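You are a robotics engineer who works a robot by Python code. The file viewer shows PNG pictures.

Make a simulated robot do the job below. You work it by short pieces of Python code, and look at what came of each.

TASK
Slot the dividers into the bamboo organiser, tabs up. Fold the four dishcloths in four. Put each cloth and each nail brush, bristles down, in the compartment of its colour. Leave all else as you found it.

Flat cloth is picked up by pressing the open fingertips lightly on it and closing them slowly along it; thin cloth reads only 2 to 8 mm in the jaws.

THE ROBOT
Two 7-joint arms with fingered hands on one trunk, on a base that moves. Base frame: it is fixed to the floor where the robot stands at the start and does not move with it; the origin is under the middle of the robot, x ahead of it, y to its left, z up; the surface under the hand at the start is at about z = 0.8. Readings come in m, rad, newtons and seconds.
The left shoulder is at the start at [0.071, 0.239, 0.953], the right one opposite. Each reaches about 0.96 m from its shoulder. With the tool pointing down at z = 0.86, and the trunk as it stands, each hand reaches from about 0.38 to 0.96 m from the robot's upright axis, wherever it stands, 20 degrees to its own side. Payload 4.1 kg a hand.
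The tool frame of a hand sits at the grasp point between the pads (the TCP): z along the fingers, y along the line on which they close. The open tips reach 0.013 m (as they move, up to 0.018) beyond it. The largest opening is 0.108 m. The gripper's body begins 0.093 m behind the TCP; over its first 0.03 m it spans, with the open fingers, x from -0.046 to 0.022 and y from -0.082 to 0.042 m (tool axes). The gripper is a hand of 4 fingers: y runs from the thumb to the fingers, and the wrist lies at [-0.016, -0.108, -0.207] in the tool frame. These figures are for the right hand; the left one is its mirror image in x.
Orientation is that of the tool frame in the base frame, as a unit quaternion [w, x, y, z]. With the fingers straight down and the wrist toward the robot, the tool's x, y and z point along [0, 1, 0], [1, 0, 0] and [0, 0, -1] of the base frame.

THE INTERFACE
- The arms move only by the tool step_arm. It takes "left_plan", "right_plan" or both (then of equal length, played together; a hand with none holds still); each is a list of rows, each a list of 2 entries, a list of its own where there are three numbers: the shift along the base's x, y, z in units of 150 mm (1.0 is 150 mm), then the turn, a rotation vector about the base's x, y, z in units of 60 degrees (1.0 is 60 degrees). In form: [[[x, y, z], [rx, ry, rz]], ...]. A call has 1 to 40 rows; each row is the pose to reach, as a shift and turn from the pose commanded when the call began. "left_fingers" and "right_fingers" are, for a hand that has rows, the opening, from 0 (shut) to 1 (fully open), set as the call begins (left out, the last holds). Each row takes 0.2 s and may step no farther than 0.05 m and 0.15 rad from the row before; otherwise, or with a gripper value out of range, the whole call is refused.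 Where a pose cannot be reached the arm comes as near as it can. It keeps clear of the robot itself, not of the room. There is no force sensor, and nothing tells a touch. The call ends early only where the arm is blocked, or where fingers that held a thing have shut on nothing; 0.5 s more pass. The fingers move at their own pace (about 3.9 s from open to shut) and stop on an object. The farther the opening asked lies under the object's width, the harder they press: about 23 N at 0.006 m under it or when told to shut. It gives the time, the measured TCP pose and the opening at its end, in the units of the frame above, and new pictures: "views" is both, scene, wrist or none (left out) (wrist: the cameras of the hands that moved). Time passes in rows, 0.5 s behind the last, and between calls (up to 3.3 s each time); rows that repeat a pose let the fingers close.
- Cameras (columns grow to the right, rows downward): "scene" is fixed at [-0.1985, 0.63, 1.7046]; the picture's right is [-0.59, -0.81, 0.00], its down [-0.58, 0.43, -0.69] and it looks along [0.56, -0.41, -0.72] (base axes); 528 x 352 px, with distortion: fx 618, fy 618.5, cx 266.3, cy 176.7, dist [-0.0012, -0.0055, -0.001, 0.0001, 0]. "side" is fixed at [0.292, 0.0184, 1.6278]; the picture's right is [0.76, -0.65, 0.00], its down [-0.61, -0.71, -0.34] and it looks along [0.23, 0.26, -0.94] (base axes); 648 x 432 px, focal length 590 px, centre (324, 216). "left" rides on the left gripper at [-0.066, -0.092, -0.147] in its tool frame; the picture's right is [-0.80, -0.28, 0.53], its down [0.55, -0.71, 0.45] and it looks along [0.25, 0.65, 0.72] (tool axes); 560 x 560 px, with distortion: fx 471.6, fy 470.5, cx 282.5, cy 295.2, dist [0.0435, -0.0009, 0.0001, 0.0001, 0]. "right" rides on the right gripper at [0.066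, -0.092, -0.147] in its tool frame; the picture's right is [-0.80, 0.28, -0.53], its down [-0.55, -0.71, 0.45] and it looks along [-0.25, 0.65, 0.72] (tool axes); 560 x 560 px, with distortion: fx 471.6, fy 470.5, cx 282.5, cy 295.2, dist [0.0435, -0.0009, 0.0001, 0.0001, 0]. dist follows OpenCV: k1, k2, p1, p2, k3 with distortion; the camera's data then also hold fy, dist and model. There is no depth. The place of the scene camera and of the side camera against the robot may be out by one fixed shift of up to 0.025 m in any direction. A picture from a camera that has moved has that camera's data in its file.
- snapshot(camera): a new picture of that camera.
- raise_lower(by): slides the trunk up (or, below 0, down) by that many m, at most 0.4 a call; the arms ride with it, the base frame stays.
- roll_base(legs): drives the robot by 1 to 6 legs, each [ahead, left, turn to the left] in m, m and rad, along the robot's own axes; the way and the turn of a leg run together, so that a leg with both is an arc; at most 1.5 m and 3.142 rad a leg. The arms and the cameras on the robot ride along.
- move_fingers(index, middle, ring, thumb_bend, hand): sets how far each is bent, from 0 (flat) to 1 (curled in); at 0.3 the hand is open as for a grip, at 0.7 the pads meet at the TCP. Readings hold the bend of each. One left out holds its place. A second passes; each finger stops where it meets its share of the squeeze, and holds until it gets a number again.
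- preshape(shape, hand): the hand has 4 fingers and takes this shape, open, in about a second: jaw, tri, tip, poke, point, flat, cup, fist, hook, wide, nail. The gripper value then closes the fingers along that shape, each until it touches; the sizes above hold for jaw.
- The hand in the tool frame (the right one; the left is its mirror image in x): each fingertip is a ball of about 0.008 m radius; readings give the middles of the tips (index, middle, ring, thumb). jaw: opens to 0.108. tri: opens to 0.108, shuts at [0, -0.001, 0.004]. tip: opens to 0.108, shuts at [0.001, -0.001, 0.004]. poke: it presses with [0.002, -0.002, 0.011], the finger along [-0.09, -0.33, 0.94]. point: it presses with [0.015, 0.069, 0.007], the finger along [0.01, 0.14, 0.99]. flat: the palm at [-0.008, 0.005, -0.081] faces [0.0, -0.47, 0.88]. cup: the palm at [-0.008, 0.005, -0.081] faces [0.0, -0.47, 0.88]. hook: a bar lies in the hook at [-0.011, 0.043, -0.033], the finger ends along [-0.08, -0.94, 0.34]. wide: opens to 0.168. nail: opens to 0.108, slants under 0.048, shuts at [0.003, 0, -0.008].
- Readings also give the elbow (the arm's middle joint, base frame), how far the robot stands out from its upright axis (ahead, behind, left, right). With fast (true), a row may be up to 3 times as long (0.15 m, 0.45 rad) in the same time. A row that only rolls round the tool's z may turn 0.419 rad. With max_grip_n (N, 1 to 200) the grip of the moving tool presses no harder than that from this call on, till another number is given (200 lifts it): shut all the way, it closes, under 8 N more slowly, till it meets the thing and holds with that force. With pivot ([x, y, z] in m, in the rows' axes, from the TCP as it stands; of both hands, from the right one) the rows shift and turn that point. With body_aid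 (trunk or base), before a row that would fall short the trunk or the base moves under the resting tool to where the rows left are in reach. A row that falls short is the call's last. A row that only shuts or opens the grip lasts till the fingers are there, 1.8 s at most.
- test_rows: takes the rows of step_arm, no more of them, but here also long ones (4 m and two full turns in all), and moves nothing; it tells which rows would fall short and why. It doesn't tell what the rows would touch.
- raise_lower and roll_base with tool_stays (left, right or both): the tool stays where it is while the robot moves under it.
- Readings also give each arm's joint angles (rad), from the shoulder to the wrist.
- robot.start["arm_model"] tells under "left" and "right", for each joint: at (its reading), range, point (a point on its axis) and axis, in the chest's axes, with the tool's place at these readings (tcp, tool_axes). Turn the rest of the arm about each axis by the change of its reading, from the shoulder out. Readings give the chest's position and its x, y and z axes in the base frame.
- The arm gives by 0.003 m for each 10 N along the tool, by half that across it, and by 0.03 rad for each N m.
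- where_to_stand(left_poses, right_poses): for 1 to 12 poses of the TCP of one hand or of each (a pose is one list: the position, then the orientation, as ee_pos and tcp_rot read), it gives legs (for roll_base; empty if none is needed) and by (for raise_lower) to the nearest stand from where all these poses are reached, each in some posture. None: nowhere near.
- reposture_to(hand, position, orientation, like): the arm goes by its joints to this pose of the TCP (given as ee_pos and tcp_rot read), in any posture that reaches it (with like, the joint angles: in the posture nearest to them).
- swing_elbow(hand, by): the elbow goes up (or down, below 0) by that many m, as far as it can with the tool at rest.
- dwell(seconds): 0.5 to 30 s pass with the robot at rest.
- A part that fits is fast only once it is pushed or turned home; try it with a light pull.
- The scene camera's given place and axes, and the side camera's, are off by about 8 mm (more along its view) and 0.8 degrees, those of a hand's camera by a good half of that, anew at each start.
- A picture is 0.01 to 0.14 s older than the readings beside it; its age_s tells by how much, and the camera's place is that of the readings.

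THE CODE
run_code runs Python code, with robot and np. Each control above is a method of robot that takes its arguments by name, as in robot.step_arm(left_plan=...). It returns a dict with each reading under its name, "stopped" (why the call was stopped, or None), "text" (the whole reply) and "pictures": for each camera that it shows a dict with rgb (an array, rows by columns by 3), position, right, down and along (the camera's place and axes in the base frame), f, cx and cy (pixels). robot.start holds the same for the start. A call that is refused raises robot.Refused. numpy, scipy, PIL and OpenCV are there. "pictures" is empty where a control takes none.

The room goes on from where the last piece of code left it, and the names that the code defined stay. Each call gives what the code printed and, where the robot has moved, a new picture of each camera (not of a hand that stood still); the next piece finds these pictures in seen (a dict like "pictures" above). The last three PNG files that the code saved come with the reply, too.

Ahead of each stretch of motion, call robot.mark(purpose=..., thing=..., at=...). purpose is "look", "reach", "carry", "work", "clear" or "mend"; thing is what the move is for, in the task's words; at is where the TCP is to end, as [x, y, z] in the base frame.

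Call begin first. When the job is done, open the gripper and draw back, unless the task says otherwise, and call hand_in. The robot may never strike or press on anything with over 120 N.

Request:
begin()

```text
The code runs in /workdir/runs/start0.
t: 0.0
left_ee_pos: [0.4494, 0.5033, 0.9888]
left_tcp_rot: [0.001, 0.707, 0.707, -0.001]
left_width: 0.1076
left_shape: jaw
left_bend: [0.3, 0.3, 0.3, 0.3]
left_fingertips: [[-0.0088, 0.0614, 0.0038], [0.0101, 0.0623, 0.0043], [0.0278, 0.062, -0.0007], [0.0076, -0.0606, 0.0017]]
left_joint angles: [0.04, 1.569, 0.723, 2.157, 1.625, -1.669, 0.595]
left_elbow: [0.098, 0.622, 0.974]
right_ee_pos: [0.5626, -0.0116, 1.0358]
right_tcp_rot: [0.001, 0.707, 0.707, 0.0]
right_width: 0.108
right_shape: jaw
right_bend: [0.3, 0.3, 0.3, 0.3]
right_fingertips: [[0.0102, 0.0617, 0.0043], [-0.0096, 0.0621, 0.0043], [-0.0284, 0.0623, 0.0003], [-0.0076, -0.0604, 0.0027]]
right_joint angles: [1.902, 0.803, -1.026, 1.627, -1.737, 1.747, -1.936]
right_elbow: [0.415, -0.346, 1.151]
trunk travel left (down, up): [-0.46, 0.48]
robot x, y, heading: [0.0022, -0.0043, -0.006]
stands out: [0.64, 0.29, 0.69, 0.42]
chest position: [0.003, 0.0017, 0.9529]
chest axes: [[1.0, 0.0, -0.0032], [0.0, 1.0, -0.0018], [0.0032, 0.0018, 1.0]]
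at 0 s; pictures: scene, right, left, side
```

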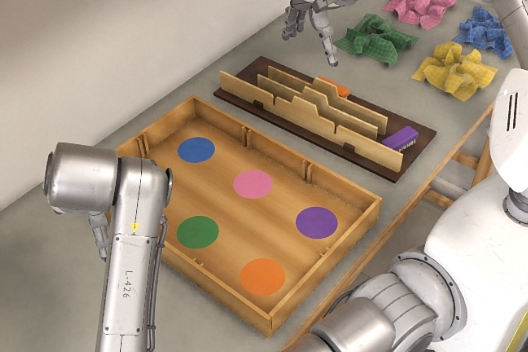

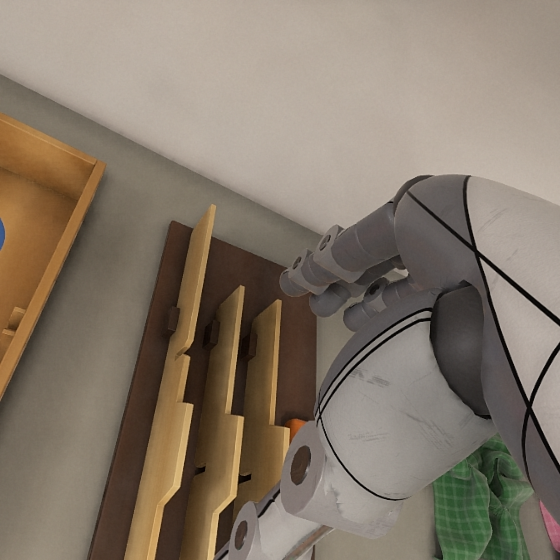

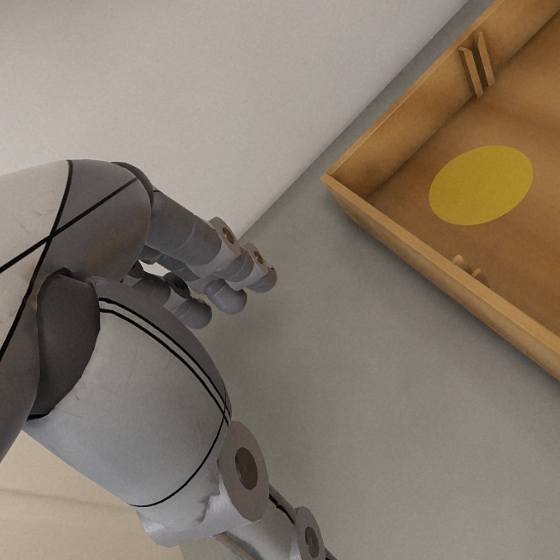

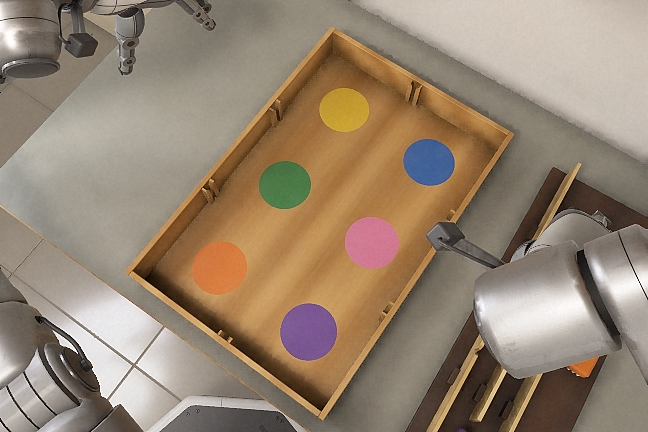

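```python
import numpy as np, cv2, json
from PIL import Image
print(robot.start.keys())
for k,v in robot.start.items():
    if k not in('pictures','text'): print(k, v)
for k,p in robot.start['pictures'].items():
    print(k,{a:(b if a!='rgb' else b.shape) for a,b in p.items()})
def save(img,name,scale=2,crop=None):
    if crop: img=img[crop[1]:crop[3],crop[0]:crop[2]]
    Image.fromarray(cv2.resize(img,None,fx=scale,fy=scale,interpolation=cv2.INTER_CUBIC)).save(name)
P0=robot.start['pictures']
save(P0['scene']['rgb'],'a.png',3)
save(P0['side']['rgb'],'b.png',2.5)
save(P0['right']['rgb'],'c.png',2)
print([m for m in dir(robot) if not m.startswith('_')])
```

```text
dict_keys(['stopped', 'text', 't', 'left_ee_pos', 'left_tcp_rot', 'left_width', 'left_shape', 'left_bend', 'left_fingertips', 'left_joint angles', 'left_elbow', 'right_ee_pos', 'right_tcp_rot', 'right_width', 'right_shape', 'right_bend', 'right_fingertips', 'right_joint angles', 'right_elbow', 'trunk travel left (down, up)', 'robot x, y, heading', 'stands out', 'chest position', 'chest axes', 'pictures', 'arm_model'])
stopped None
t 0.0
left_ee_pos [0.4494, 0.5033, 0.9888]
left_tcp_rot [0.001, 0.707, 0.707, -0.001]
left_width 0.1076
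left_shape jaw
left_bend [0.3, 0.3, 0.3, 0.3]
left_fingertips [[-0.0088, 0.0614, 0.0038], [0.0101, 0.0623, 0.0043], [0.0278, 0.062, -0.0007], [0.0076, -0.0606, 0.0017]]
left_joint angles [0.04, 1.569, 0.723, 2.157, 1.625, -1.669, 0.595]
left_elbow [0.098, 0.622, 0.974]
right_ee_pos [0.5626, -0.0116, 1.0358]
right_tcp_rot [0.001, 0.707, 0.707, 0.0]
right_width 0.108
right_shape jaw
right_bend [0.3, 0.3, 0.3, 0.3]
right_fingertips [[0.0102, 0.0617, 0.0043], [-0.0096, 0.0621, 0.0043], [-0.0284, 0.0623, 0.0003], [-0.0076, -0.0604, 0.0027]]
right_joint angles [1.902, 0.803, -1.026, 1.627, -1.737, 1.747, -1.936]
right_elbow [0.415, -0.346, 1.151]
trunk travel left (down, up) [-0.46, 0.48]
robot x, y, heading [0.0022, -0.0043, -0.006]
stands out [0.64, 0.29, 0.69, 0.42]
chest position [0.003, 0.0017, 0.9529]
chest axes [[1.0, 0.0, -0.0032], [0.0, 1.0, -0.0018], [0.0032, 0.0018, 1.0]]
arm_model {'left': {'at': [0.03979, 1.56818, 0.72222, 2.1567, 1.62473, -1.66923, 0.59568], 'range': [[-1.15192, 2.96706], [-0.40143, 2.56563], [-2.56563, 2.56563], [0.03491, 2.51327], [-2.86234, 2.86234], [-2.00713, 2.00713], [-3.00197, 3.00197]], 'point': [[0.067, 0.164, 0.0008], [0.0678, 0.2376, 0.001], [0.0692, 0.3524, 0.0009], [0.0952, 0.6201, 0.0226], [0.171, 0.5872, 0.0955], [0.3337, 0.5154, 0.2472], [0.3671, 0.5155, 0.2034]], 'axis': [[0.0009, -0.9548, -0.2972], [0.9991, -0.0118, 0.0411], [-0.0118, -0.9999, 0.0005], [0.6913, -0.0086, -0.7226], [-0.5955, 0.5597, -0.5763], [-0.446, -0.827, -0.3423], [-0.6064, -0.0021, 0.7951]], 'slides': [False, False, False, False, False, False, False], 'tcp': [0.4431, 0.4998, 0.0408], 'tool_axes': [[-0.0001, 1.0, 0.0026], [1.0, 0.0001, 0.0058], [0.0058, 0.0026, -1.0]]}, 'right': {'at': [1.90276, 0.80268, -1.02573, 1.62665, -1.73573, 1.74638, -1.93557], 'range':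 [[-1.15192, 2.96706], [-0.40143, 2.56563], [-2.56563, 2.56563], [0.03491, 2.51327], [-2.86234, 2.86234], [-2.00713, 2.00713], [-3.00197, 3.00197]], 'point': [[0.067, -0.1674, 0.0002], [0.0874, -0.2325, 0.0277], [0.1824, -0.2757, 0.0756], [0.4111, -0.3483, 0.1993], [0.4558, -0.2614, 0.2505], [0.4462, -0.0318, 0.2928], [0.4796, -0.0317, 0.2492]], 'axis': [[-0.0009, -0.9559, 0.2938], [0.3287, -0.2778, -0.9027], [0.8271, -0.3766, 0.4171], [-0.5174, -0.2206, 0.8268], [0.1729, 0.9193, 0.3535], [-0.7418, 0.3576, -0.5674], [0.6078, 0.0009, -0.7941]], 'slides': [False, False, False, False, False, False, False], 'tcp': [0.556, -0.0153, 0.0867], 'tool_axes': [[0.0002, 1.0, 0.0013], [1.0, -0.0002, 0.0075], [0.0075, 0.0013, -1.0]]}}
scene {'position': array([-0.1985,  0.63  ,  1.7046]), 'right': array([-0.5931, -0.8051,  0.    ]), 'down': array([-0.5802,  0.4274, -0.6933]), 'along': array([ 0.5582, -0.4112, -0.7206]), 'f': 618.0, 'cx': 266.3, 'cy': 176.7, 'fy': 618.5, 'dist': array([-0.0012, -0.0055, -0.001 ,  0.0001,  0.    ]), 'model': 'radial', 'age_s': 0.106, 'rgb': (352, 528, 3)}
right {'position': array([0.4701, 0.0546, 1.1828]), 'right': array([ 0.2816, -0.7975,  0.5336]), 'down': array([-0.7054, -0.5491, -0.4483]), 'along': array([ 0.6505, -0.2502, -0.7171]), 'f': 471.6, 'cx': 282.5, 'cy': 295.2, 'fy': 470.5, 'dist': array([ 0.0435, -0.0009,  0.0001,  0.0001,  0.    ]), 'model': 'radial', 'age_s': 0.017, 'rgb': (560, 560, 3)}
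left {'position': array([0.357 , 0.4379, 1.1373]), 'right': array([-0.2837, -0.7976, -0.5325]), 'down': array([-0.7054,  0.5496, -0.4474]), 'along': array([ 0.6494,  0.2487, -0.7186]), 'f': 471.6, 'cx': 282.5, 'cy': 295.2, 'fy': 470.5, 'dist': array([ 0.0435, -0.0009,  0.0001,  0.0001,  0.    ]), 'model': 'radial', 'age_s': 0.046, 'rgb': (560, 560, 3)}
side {'position': array([0.292 , 0.0184, 1.6278]), 'right': array([ 0.7576, -0.6527,  0.    ]), 'down': array([-0.6127, -0.7111, -0.3448]), 'along': array([ 0.2251,  0.2612, -0.9387]), 'f': 590.1, 'cx': 324.0, 'cy': 216.0, 'age_s': 0.117, 'rgb': (432, 648, 3)}
['Refused', 'start']
at 0 s; pictures: a.png, b.png, c.png
```

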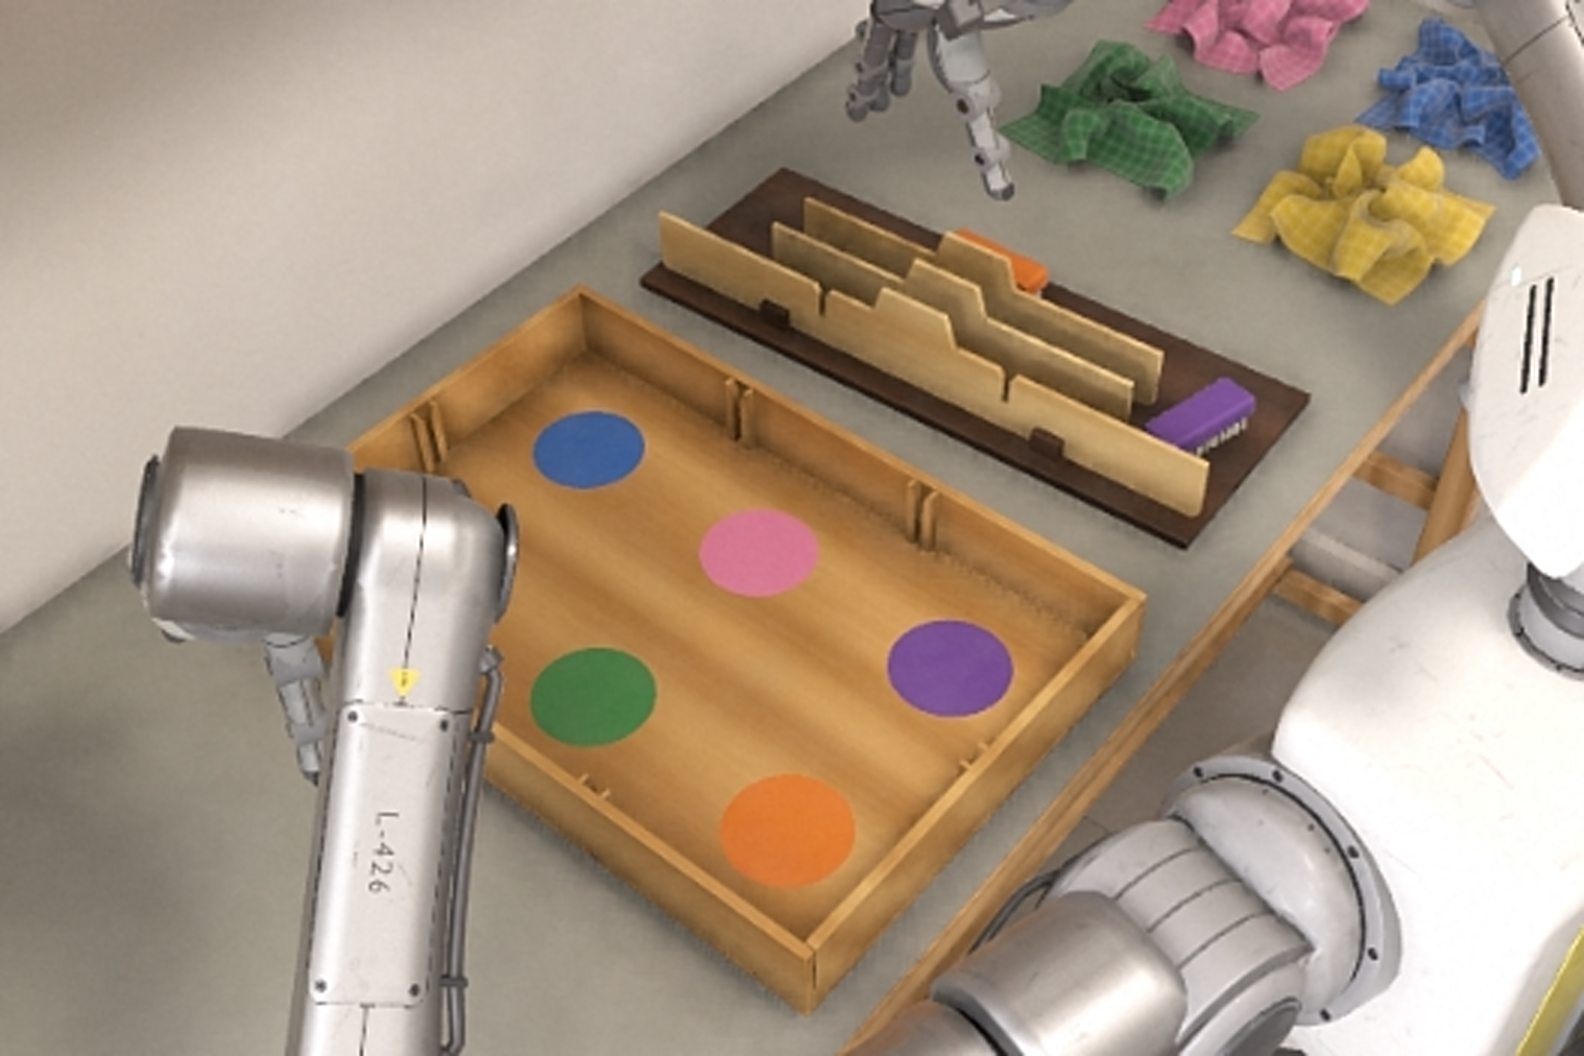

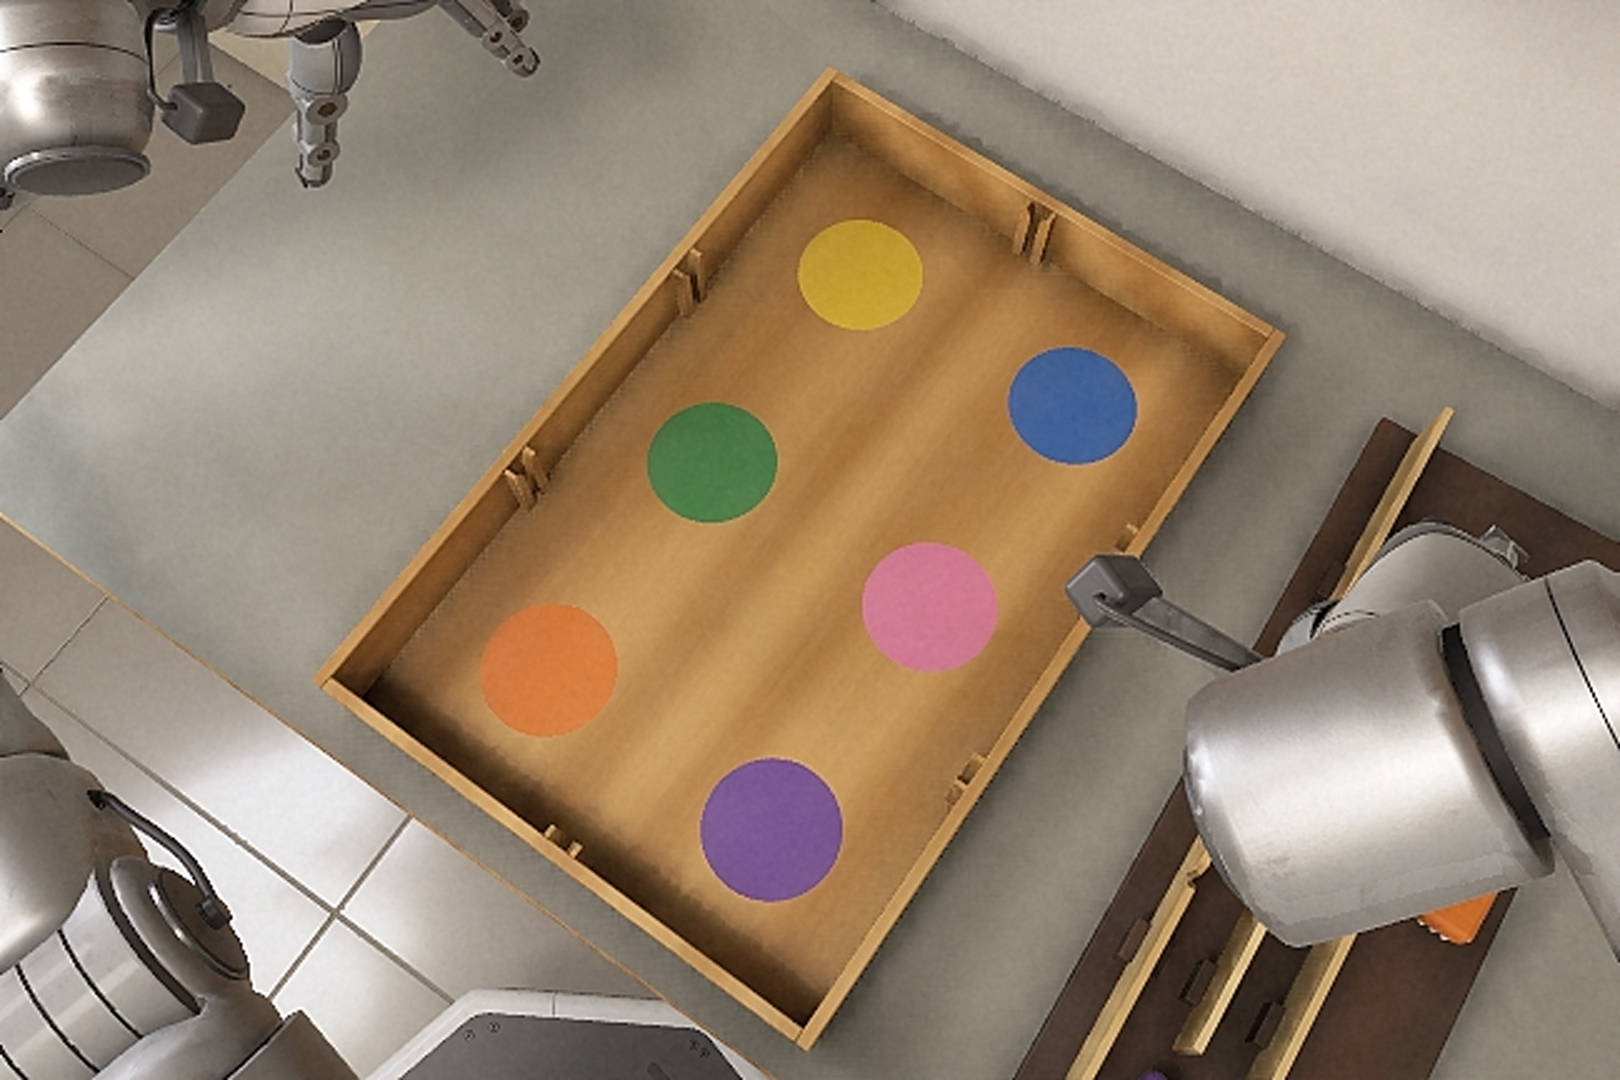

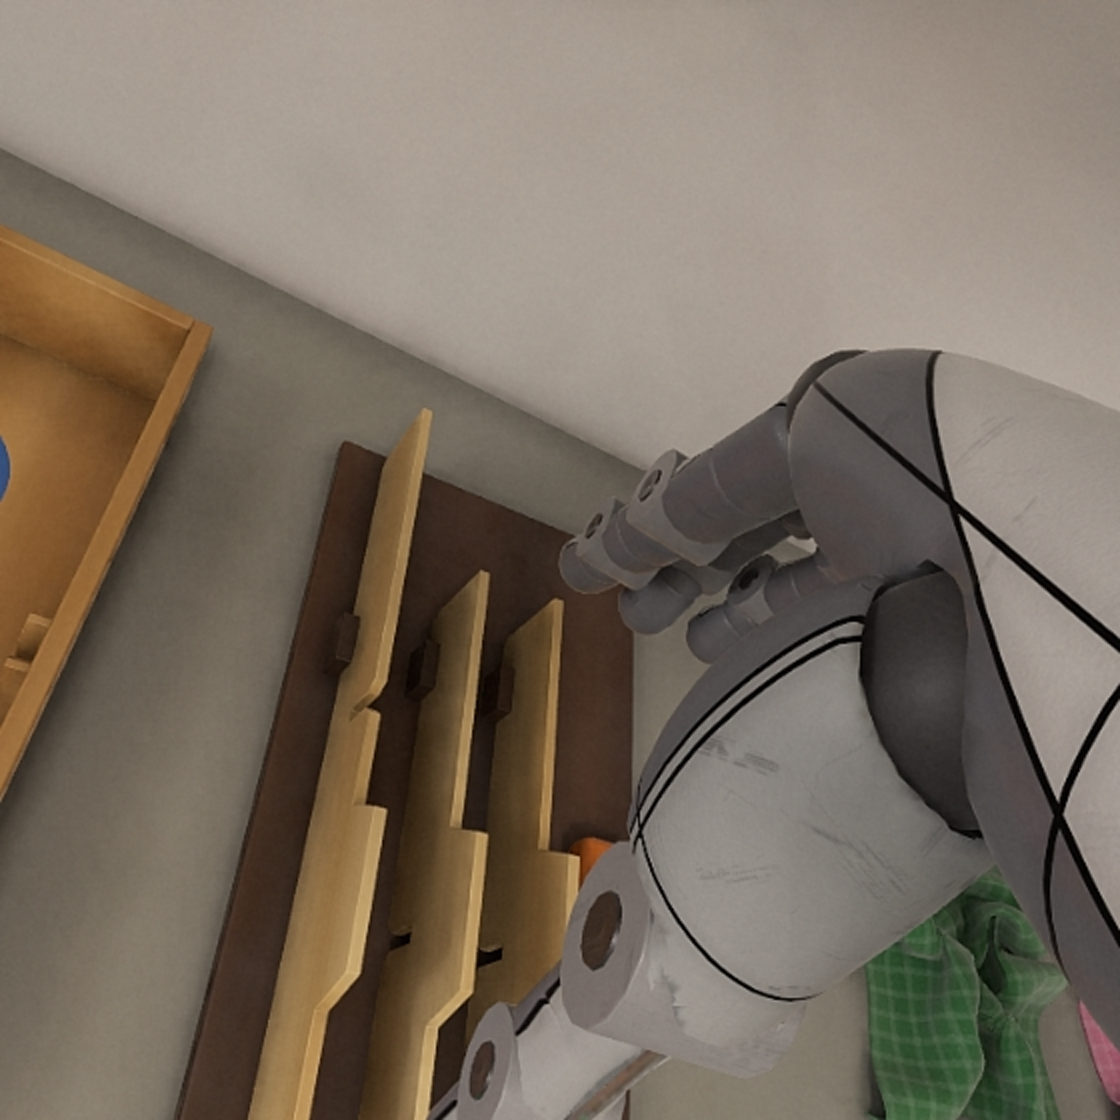

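```python
from scipy.spatial.transform import Rotation as Rot
from scipy.optimize import least_squares
def camR(c):
    R=np.array([c['right'],c['down'],c['along']],float)
    U,_,Vt=np.linalg.svd(R); return U@Vt
def camK(c):
    return np.array([[c['f'],0,c['cx']],[0,c.get('fy',c['f']),c['cy']],[0,0,1.]]), np.array(c.get('dist',np.zeros(5)),float)
def ray(c,uv):
    K,D=camK(c)
    n=cv2.undistortPoints(np.array(uv,float).reshape(-1,1,2),K,D).reshape(-1,2)
    d=np.c_[n,np.ones(len(n))]@camR(c)
    d/=np.linalg.norm(d,axis=1)[:,None]
    return d[0] if np.ndim(uv)==1 else d
def onz(c,uv,z):
    d=ray(c,uv); p=np.array(c['position'])
    if d.ndim==1: return p+d*(z-p[2])/d[2]
    return p+d*((z-p[2])/d[:,2])[:,None]
def proj(c,X):
    K,D=camK(c); X=np.array(X,float)
    Y=(X.reshape(-1,3)-c['position'])@camR(c).T
    uv,_=cv2.projectPoints(Y,np.zeros(3),np.zeros(3),K,D)
    uv=uv.reshape(-1,2)
    return uv[0] if X.ndim==1 else uv
def tri(obs):
    A=np.zeros((3,3));b=np.zeros(3)
    for c,uv in obs:
        d=ray(c,uv);M=np.eye(3)-np.outer(d,d);A+=M;b+=M@c['position']
    X=np.linalg.solve(A,b)
    return X,[np.round(proj(c,X)-np.array(uv),1) for c,uv in obs]
np.set_printoptions(precision=4,suppress=True,linewidth=160)
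S,D_,Rr,L=P0['scene'],P0['side'],P0['right'],P0['left']
def up(p,s): return (np.array(p)+0.5)/s-0.5
pts={'FR':[(S,up((580,284),3)),(D_,up((1285,334),2.5)),(Rr,up((213,326),2))],
'NR':[(S,up((1147,598),3)),(D_,up((806,1051),2.5))],
'NL':[(S,up((808,957),3)),(D_,up((316,683),2.5))],
'FL':[(D_,up((831,67),2.5)),(L,(320.5,178))],
'blue':[(S,up((589,449),3)),(D_,up((1072,405),2.5))],
'pink':[(S,up((759,552),3)),(D_,up((930,607),2.5))],
'purple':[(S,up((950,668),3)),(D_,up((771,829),2.5))],
'green':[(S,up((593,696),3)),(D_,up((712,462),2.5))],
'orange':[(S,up((788,830),3)),(D_,up((549,670),2.5))],
'yellow':[(L,(481,185)),(D_,up((860,274),2.5))],
'longfar':[(S,up((661,211),3)),(D_,up((1450,408),2.5)),(Rr,up((426,409),2))],
'rackFL':[(S,up((641,283),3)),(D_,up((1384,417),2.5)),(Rr,up((343,441),2))],
's1far':[(S,up((775,223),3)),(Rr,up((484,571),2))],
's2far':[(S,up((807,198),3)),(Rr,up((557,599),2))],
}
for k,o in pts.items(): print(k,*tri(o))
def ortho(c,z,x0,x1,y0,y1,res=0.001):
    xs=np.arange(x1,x0,-res); ys=np.arange(y1,y0,-res)
    Xg,Yg=np.meshgrid(xs,ys,indexing='ij')
    X=np.c_[Xg.ravel(),Yg.ravel(),np.full(Xg.size,z)]
    K,D=camK(c); Y=(X-c['position'])@camR(c).T
    a=Y[:,0]/Y[:,2]; b=Y[:,1]/Y[:,2]; r2=a*a+b*b
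    f=1+D[0]*r2+D[1]*r2*r2
    u=K[0,0]*(a*f+2*D[2]*a*b+D[3]*(r2+2*a*a))+K[0,2]; v=K[1,1]*(b*f+D[2]*(r2+2*b*b)+2*D[3]*a*b)+K[1,2]
    bad=(Y[:,2]<0.02)|(r2>1.5); u[bad]=-10
    return cv2.remap(c['rgb'],u.reshape(Xg.shape).astype(np.float32),v.reshape(Xg.shape).astype(np.float32),cv2.INTER_CUBIC)
def grid(img,x0,x1,y0,y1,res,step=0.1):
    img=img.copy()
    for x in np.arange(np.ceil(x0/step-1e-6)*step,x1,step):
        r=int(round((x1-x)/res)); ov=img.copy(); cv2.line(ov,(0,r),(img.shape[1],r),(255,255,255),1); img=cv2.addWeighted(ov,.35,img,.65,0); cv2.putText(img,f'{x:.2f}',(2,r-2),0,0.45,(255,0,0),1)
    for y in np.arange(np.ceil(y0/step-1e-6)*step,y1,step):
        r=int(round((y1-y)/res)); ov=img.copy(); cv2.line(ov,(r,0),(r,img.shape[0]),(255,255,255),1); img=cv2.addWeighted(ov,.35,img,.65,0); cv2.putText(img,f'{y:.2f}',(r+2,12),0,0.45,(255,0,0),1)
    return img
def osave(c,name,z,x0,x1,y0,y1,res=0.001,step=0.1):
    Image.fromarray(grid(ortho(c,z,x0,x1,y0,y1,res),x0,x1,y0,y1,res,step)).save(name)
osave(S,'a.png',0.8,0.1,1.0,-0.9,0.9,0.00125)
osave(D_,'b.png',0.8,0.1,1.0,-0.9,0.9,0.00125)
```

```text
FR [0.7549 0.1364 0.8721] [array([-4.5, -4.3]), array([1.5, 7.9]), array([-9.1,  1.9])]
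NR [0.2899 0.0235 0.8674] [array([-6.7, -1.5]), array([-2.2, 10.4])]
NL [0.2142 0.3339 0.8654] [array([-6.8, -2.6]), array([-2.4,  8.3])]
FL [0.6874 0.458  0.8698] [array([0. , 0.3]), array([-0.5, -0.1])]
blue [0.6508 0.1992 0.8198] [array([-4.9, -3.1]), array([-2.1,  7.8])]
pink [0.5016 0.1611 0.8173] [array([-5.4, -2.6]), array([-1.9,  8.1])]
purple [0.3506 0.1239 0.8159] [array([-6.2, -2.1]), array([-2.1,  9. ])]
green [0.4645 0.3129 0.816 ] [array([-5.7, -3. ]), array([-1.9,  7.8])]
orange [0.3135 0.2751 0.8142] [array([-6.4, -2.6]), array([-2.1,  8.2])]
yellow [0.6245 0.3577 0.8174] [array([-1.9, -0.8]), array([-0.3,  1. ])]
longfar [0.7843 0.046  0.8789] [array([-4. , -3.9]), array([-0.6,  7.8]), array([-4.7,  1.3])]
rackFL [0.7872 0.0689 0.8225] [array([-5. , -4.7]), array([0. , 8.2]), array([-6.2,  3.2])]
s1far [ 0.7207 -0.0164  0.8754] [array([-2.8, -2.8]), array([-2.6, 10. ])]
s2far [ 0.7271 -0.0504  0.8795] [array([-2.9, -2.8]), array([-2.4, 10. ])]
at 0 s; pictures: a.png, b.png
```

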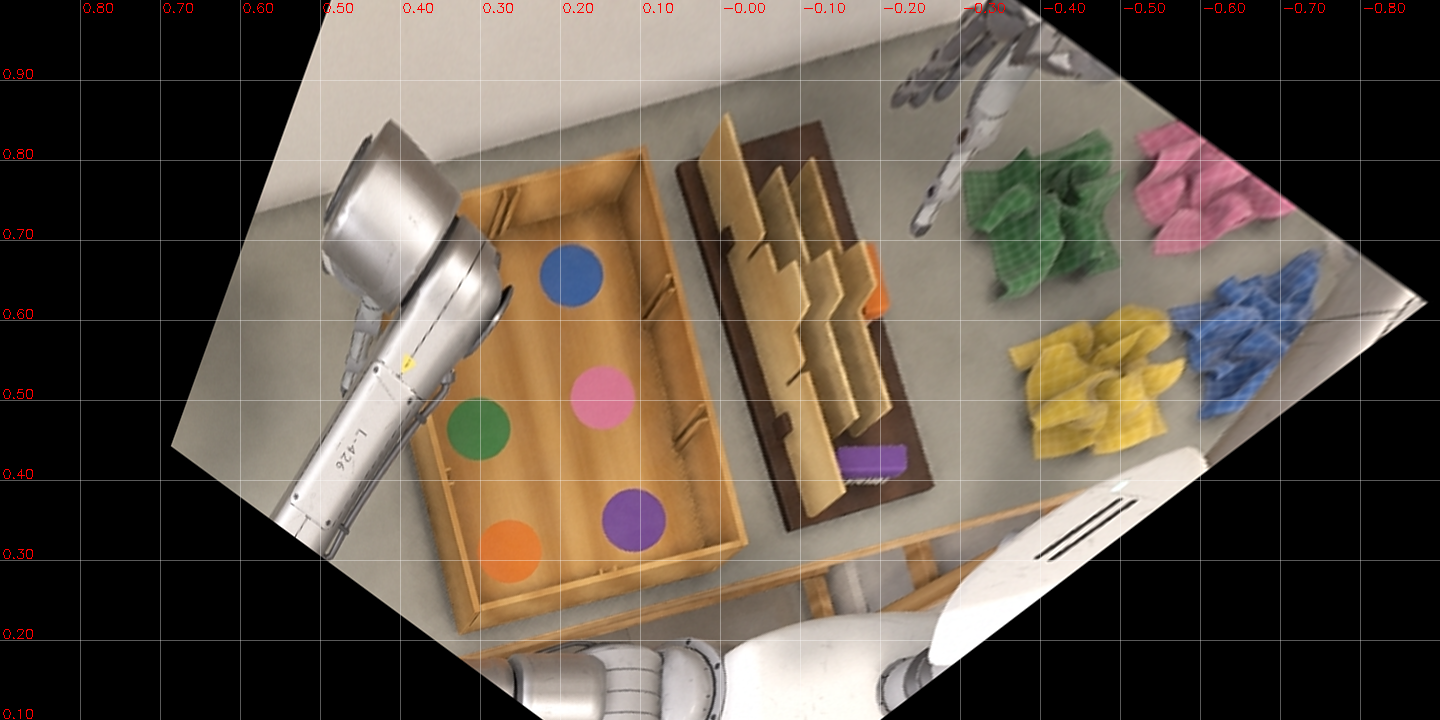

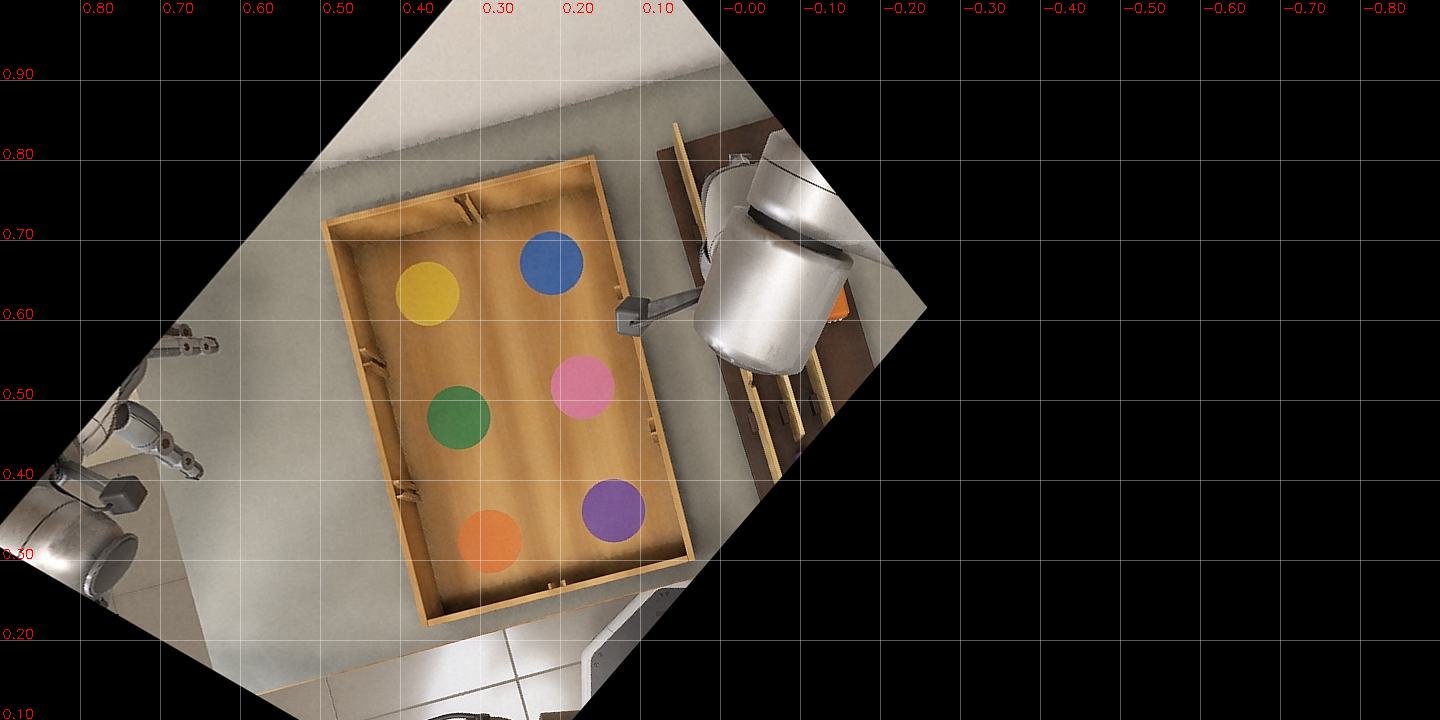

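```python
import time
save(L['rgb'],'a.png',4,(300,0,560,320))
save(S['rgb'],'b.png',6,(200,40,450,200))
save(Rr['rgb'],'c.png',3,(0,100,340,560))
```

```text
at 0 s; pictures: a.png, b.png, c.png
```

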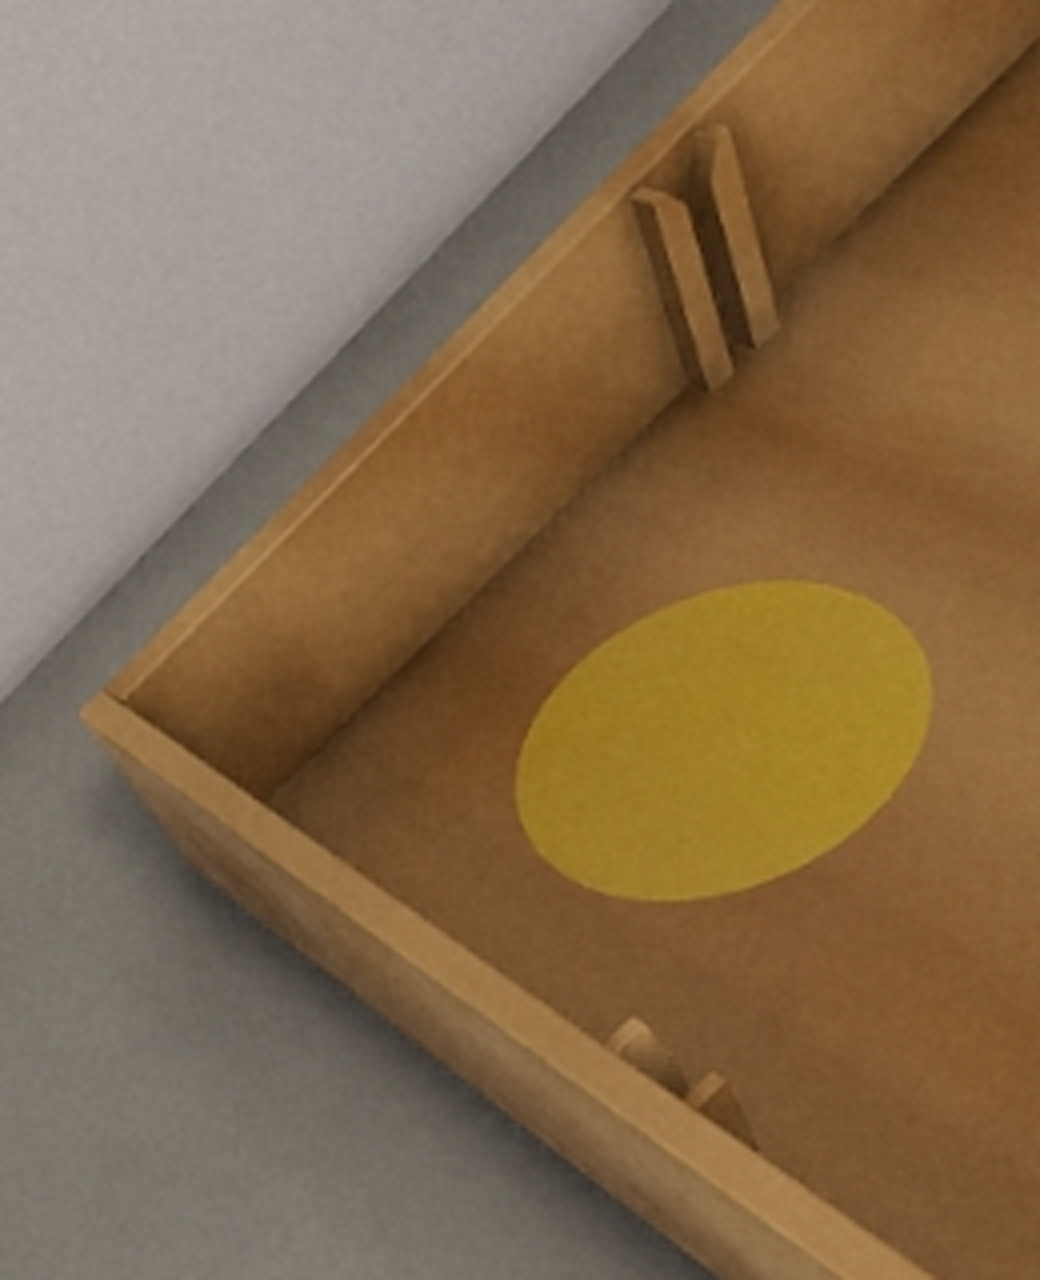

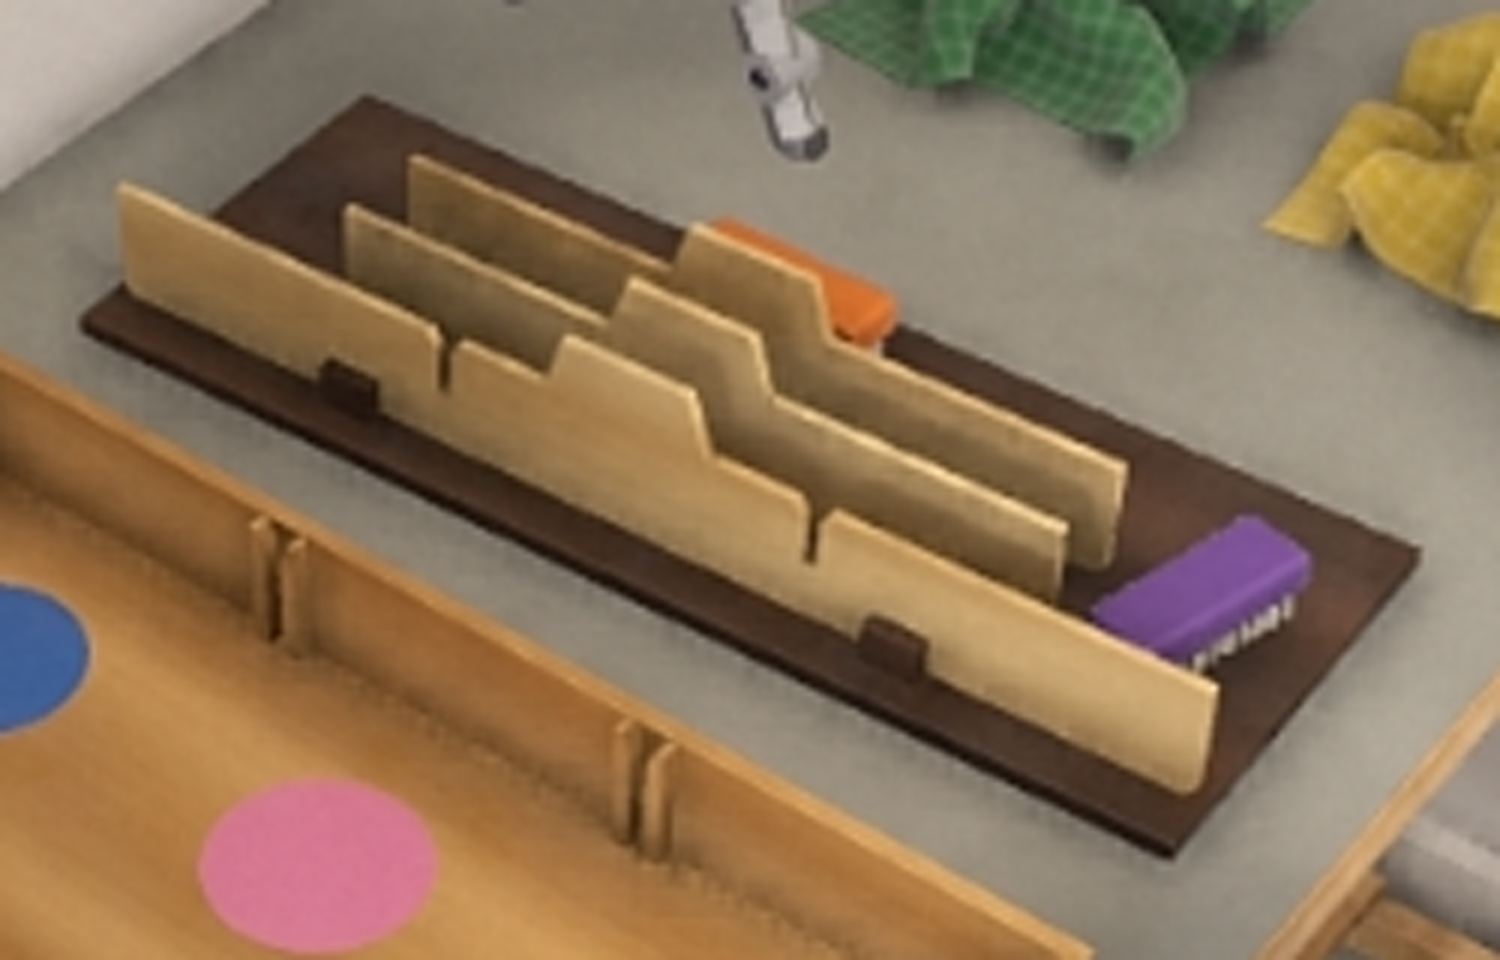

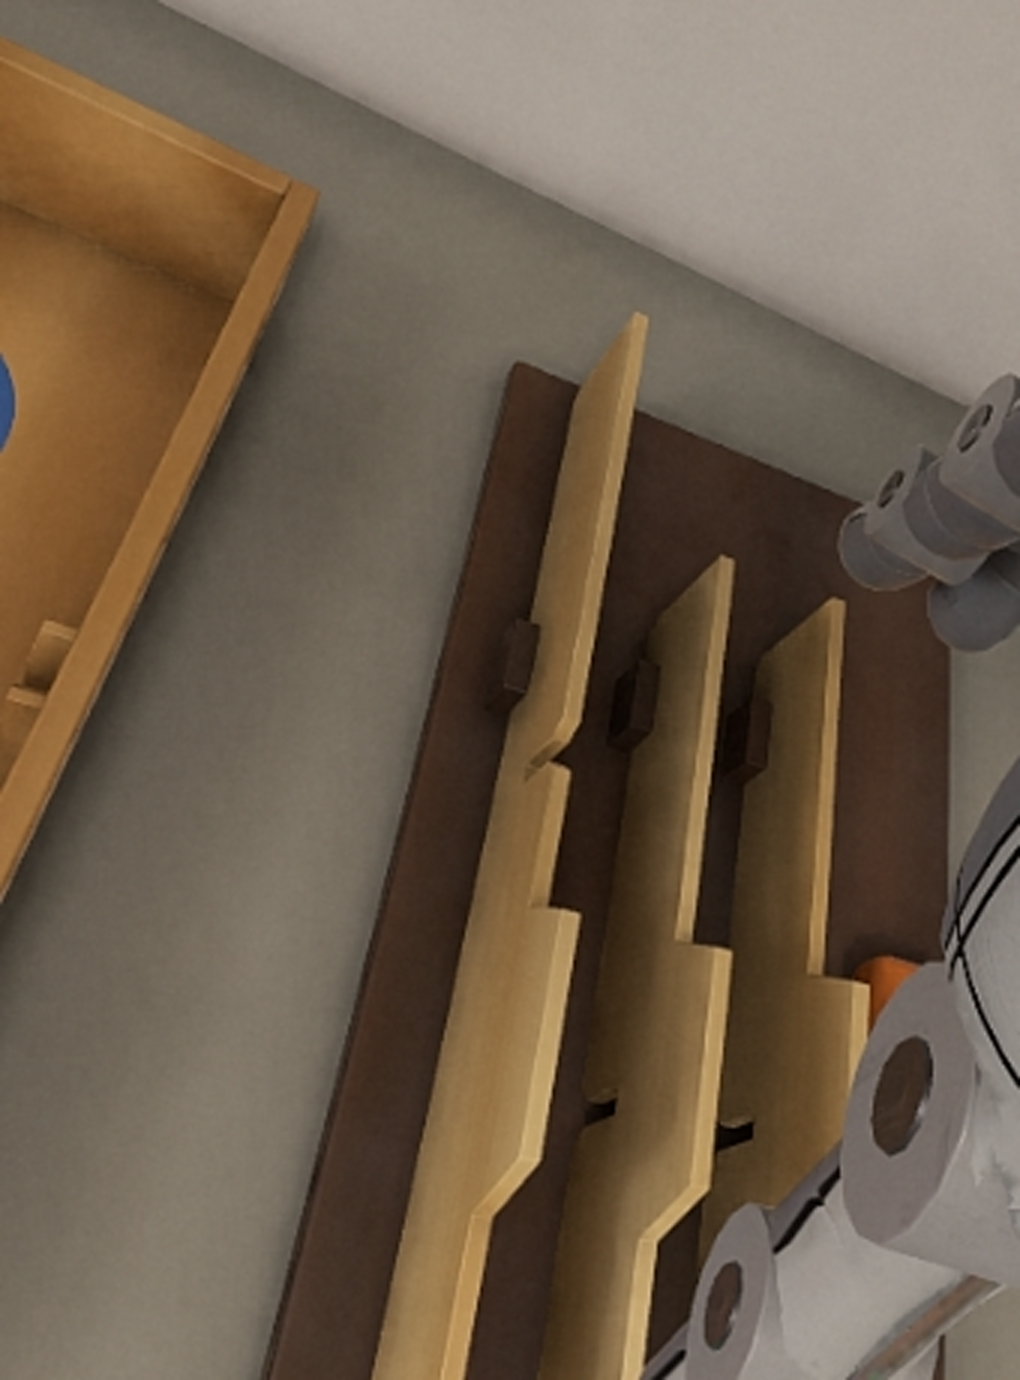

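```python
from scipy.ndimage import map_coordinates, gaussian_filter
def corr(c,d):
    # d: 3 shift (cam axes), 3 rotvec (cam axes)
    R=camR(c); R2=Rot.from_rotvec(d[3:]).as_matrix().T@R
    o=dict(c); o['position']=np.array(c['position'])+R.T@d[:3]; o['right'],o['down'],o['along']=R2; return o
def fproj(c,X):
    K,D=camK(c); Y=(np.atleast_2d(X)-c['position'])@np.array([c['right'],c['down'],c['along']]).T
    a=Y[:,0]/Y[:,2]; b=Y[:,1]/Y[:,2]; r2=a*a+b*b; f=1+D[0]*r2+D[1]*r2*r2
    return np.c_[K[0,0]*(a*f+2*D[2]*a*b+D[3]*(r2+2*a*a))+K[0,2],K[1,1]*(b*f+D[2]*(r2+2*b*b)+2*D[3]*a*b)+K[1,2]]
def qR(q): return Rot.from_quat([q[1],q[2],q[3],q[0]]).as_matrix()
def Rq(R):
    q=Rot.from_matrix(R).as_quat(); return [q[3],q[0],q[1],q[2]]
# parameters: name -> [value, prior mean, prior sigma]
PAR={}
def par(n,v,s):
    v=np.atleast_1d(np.array(v,float)); PAR[n]=[v.copy(),v.copy(),np.broadcast_to(np.array(s,float),v.shape).copy()]
for n in('scene','side'): par(n,np.zeros(6),[.014,.014,.016,.009,.009,.009])
for n in('left','right'): par(n,np.zeros(6),[.003,.003,.004,.005,.005,.005])
par('org',[0.487,0.238,np.radians(14)],[.1,.1,.1])
par('od',[0.243,0.162,0.007,0.868,0.812,0.156,0.078,0.04],[.02,.02,.002,.02,.02,.01,.01,.005]) # a,b,t,ztop,zfloor,p,q,r
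def V(): return {k:v[0] for k,v in PAR.items()}
def fr(pose,uvz):
    uvz=np.atleast_2d(np.array(uvz,float)); c,s=np.cos(pose[2]),np.sin(pose[2])
    return np.c_[pose[0]+c*uvz[:,0]-s*uvz[:,1],pose[1]+s*uvz[:,0]+c*uvz[:,1],uvz[:,2]]
def ocorner(su,sv,inner=False,floor=False):
    def f(v):
        a,b,t,zt,zf=v['od'][:5]; k=t if inner else 0
        return fr(v['org'],[su*(a-k),sv*(b-k),zf if floor else zt])[0]
    return f
IMG={}
def addimg(key,name,c): IMG[key]=(name,c)
for n in P0: addimg(n+'0',n,P0[n])
def C(key,v=None):
    v=v or V(); n,c=IMG[key]; return corr(c,v[n])
PTS=[] # (imgkey, func, uv, sigma)
EDG=[] # (imgkey, func(v)->Nx3, uv Nx2, normal Nx2, sigma, tag)
def solve(free=None,verbose=True):
    names=[n for n in PAR if (free is None or n in free)]
    x0=np.concatenate([PAR[n][0] for n in names]); base=V()
    def unpack(x):
        v=dict(base);i=0
        for n in names: k=len(PAR[n][0]); v[n]=x[i:i+k]; i+=k
        return v
    def res(x,split=False):
        v=unpack(x); cs={k:C(k,v) for k in IMG}
        r1=[((fproj(cs[k],f(v))[0]-uv)/s) for k,f,uv,s in PTS]
        r2=[(((fproj(cs[k],f(v))-uv)*nn).sum(1)/s) for k,f,uv,nn,s,tag in EDG]
        r3=[(v[n]-PAR[n][1])/PAR[n][2] for n in names]
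        if split: return r1,r2,r3
        rr=np.concatenate(r1+r2) if (r1 or r2) else np.zeros(0)
        rr=np.sign(rr)*np.sqrt(2*4*(np.sqrt(1+rr**2/4)-1))
        return np.concatenate([rr]+r3)
    sol=least_squares(res,x0,x_scale=0.001,max_nfev=40)
    v=unpack(sol.x); cov=np.linalg.inv(sol.jac.T@sol.jac); sd=unpack(np.sqrt(np.diag(cov)))
    for n in names:
        PAR[n][0]=np.array(v[n])
        if verbose: print(n,v[n],'+-',sd[n])
    r1,r2,r3=res(sol.x,True)
    if verbose:
        print('pts',[(p[0],i,np.round(r*p[3],1).tolist()) for i,(p,r) in enumerate(zip(PTS,r1)) if np.abs(r*p[3]).max()>1.0])
        print('edges',[(e[0],e[5],round(float(np.mean(r)*e[4]),2),round(float(np.std(r)*e[4]),2)) for e,r in zip(EDG,r2) if np.sqrt(np.mean((r*e[4])**2))>0.5])
CIRC={'yellow':(1,1),'blue':(1,-1),'green':(0,1),'pink':(0,-1),'orange':(-1,1),'purple':(-1,-1)}
def ocirc(n,ang=None):
    i,j=CIRC[n]
    def f(v):
        a,b,t,zt,zf,p,q,r=v['od']
        if ang is None: return fr(v['org'],[i*p,j*q,zf])[0]
        return fr(v['org'],np.c_[i*p+r*np.cos(ang),j*q+r*np.sin(ang),np.full(len(ang),zf)])
    return f
keyof={id(S):'scene0',id(D_):'side0',id(Rr):'right0',id(L):'left0'}
for n,f in {'FR':ocorner(1,-1),'NR':ocorner(-1,-1),'NL':ocorner(-1,1),'FL':ocorner(1,1),**{k:ocirc(k) for k in CIRC}}.items():
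    for c,uv in pts[n]: PTS.append((keyof[id(c)],f,np.array(uv,float),1.0))
for n in('longfar','rackFL','s1far','s2far'):
    par(n,tri(pts[n])[0],.1)
    for c,uv in pts[n]: PTS.append((keyof[id(c)],(lambda v,n=n:v[n]),np.array(uv,float),1.0))
solve()
def overlay(key,polys,name,scale=3,crop=None,pts3=None,c=None):
    c=c or C(key); img=c['rgb']; x0,y0=(crop[0],crop[1]) if crop else (0,0)
    if crop: img=img[crop[1]:crop[3],crop[0]:crop[2]]
    img=cv2.resize(img,None,fx=scale,fy=scale,interpolation=cv2.INTER_CUBIC)
    for P in polys:
        P=np.array(P); Q=np.concatenate([np.linspace(P[i],P[i+1],8) for i in range(len(P)-1)])
        if ((Q-c['position'])@c['along']).min()<0.02: continue
        uv=(fproj(c,Q)-[x0,y0]+.5)*scale-.5
        cv2.polylines(img,[np.round(np.clip(uv,-1e4,1e4)*16).astype(np.int32)],False,(0,255,255),1,cv2.LINE_AA,4)
    if pts3 is not None:
        for p in (fproj(c,pts3)-[x0,y0]+.5)*scale-.5: cv2.circle(img,tuple(np.round(p*16).astype(int)),48,(255,0,0),1,cv2.LINE_AA,4)
    Image.fromarray(img).save(name)
def orgpolys(v=None):
    v=v or V(); o=[(1,1),(1,-1),(-1,-1),(-1,1),(1,1)]
    P=[[ocorner(*s,inner=i,floor=f)(v) for s in o] for i,f in((0,0),(1,0),(1,1))]
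    return P+[ocirc(n,np.linspace(0,2*np.pi,25))(v) for n in CIRC]
def tips(r,h): return np.array(r[h+'_ee_pos'])+np.array(r[h+'_fingertips'])@qR(r[h+'_tcp_rot']).T
T=np.r_[tips(robot.start,'left'),tips(robot.start,'right')]
overlay('side0',orgpolys(),'a.png',2.5,pts3=T); overlay('scene0',orgpolys(),'b.png',3,pts3=T); overlay('left0',orgpolys(),'c.png',2,pts3=T[:4])
```

```text
scene [-0.0087 -0.0019 -0.0076  0.0038 -0.007   0.0028] +- [0.0077 0.0071 0.0099 0.0053 0.0058 0.0057]
side [ 0.0059 -0.0001 -0.0117 -0.0074 -0.0017  0.0018] +- [0.0063 0.006  0.0065 0.0061 0.0062 0.0053]
left [ 0.002  -0.0006  0.0024  0.0002  0.002  -0.0002] +- [0.0026 0.0026 0.0036 0.0047 0.0047 0.0047]
right [-0.0008 -0.0006 -0.0036  0.0008 -0.0011 -0.0007] +- [0.0027 0.0025 0.0037 0.0046 0.0047 0.0047]
org [0.4941 0.2382 0.2433] +- [0.0037 0.0029 0.0055]
od [0.2439 0.1633 0.007  0.8635 0.8088 0.1589 0.0796 0.04  ] +- [0.0025 0.0016 0.002  0.0048 0.0053 0.0017 0.0009 0.005 ]
longfar [0.8053 0.0445 0.8645] +- [0.0069 0.0034 0.0063]
rackFL [0.8059 0.0687 0.8103] +- [0.007  0.0034 0.0072]
s1far [ 0.7367 -0.0141  0.8694] +- [0.0082 0.0043 0.0089]
s2far [ 0.7447 -0.0497  0.8725] +- [0.0099 0.0055 0.0105]
pts [('side0', 6, [-1.3, -0.5])]
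edges []
at 0 s; pictures: a.png, b.png, c.png
```

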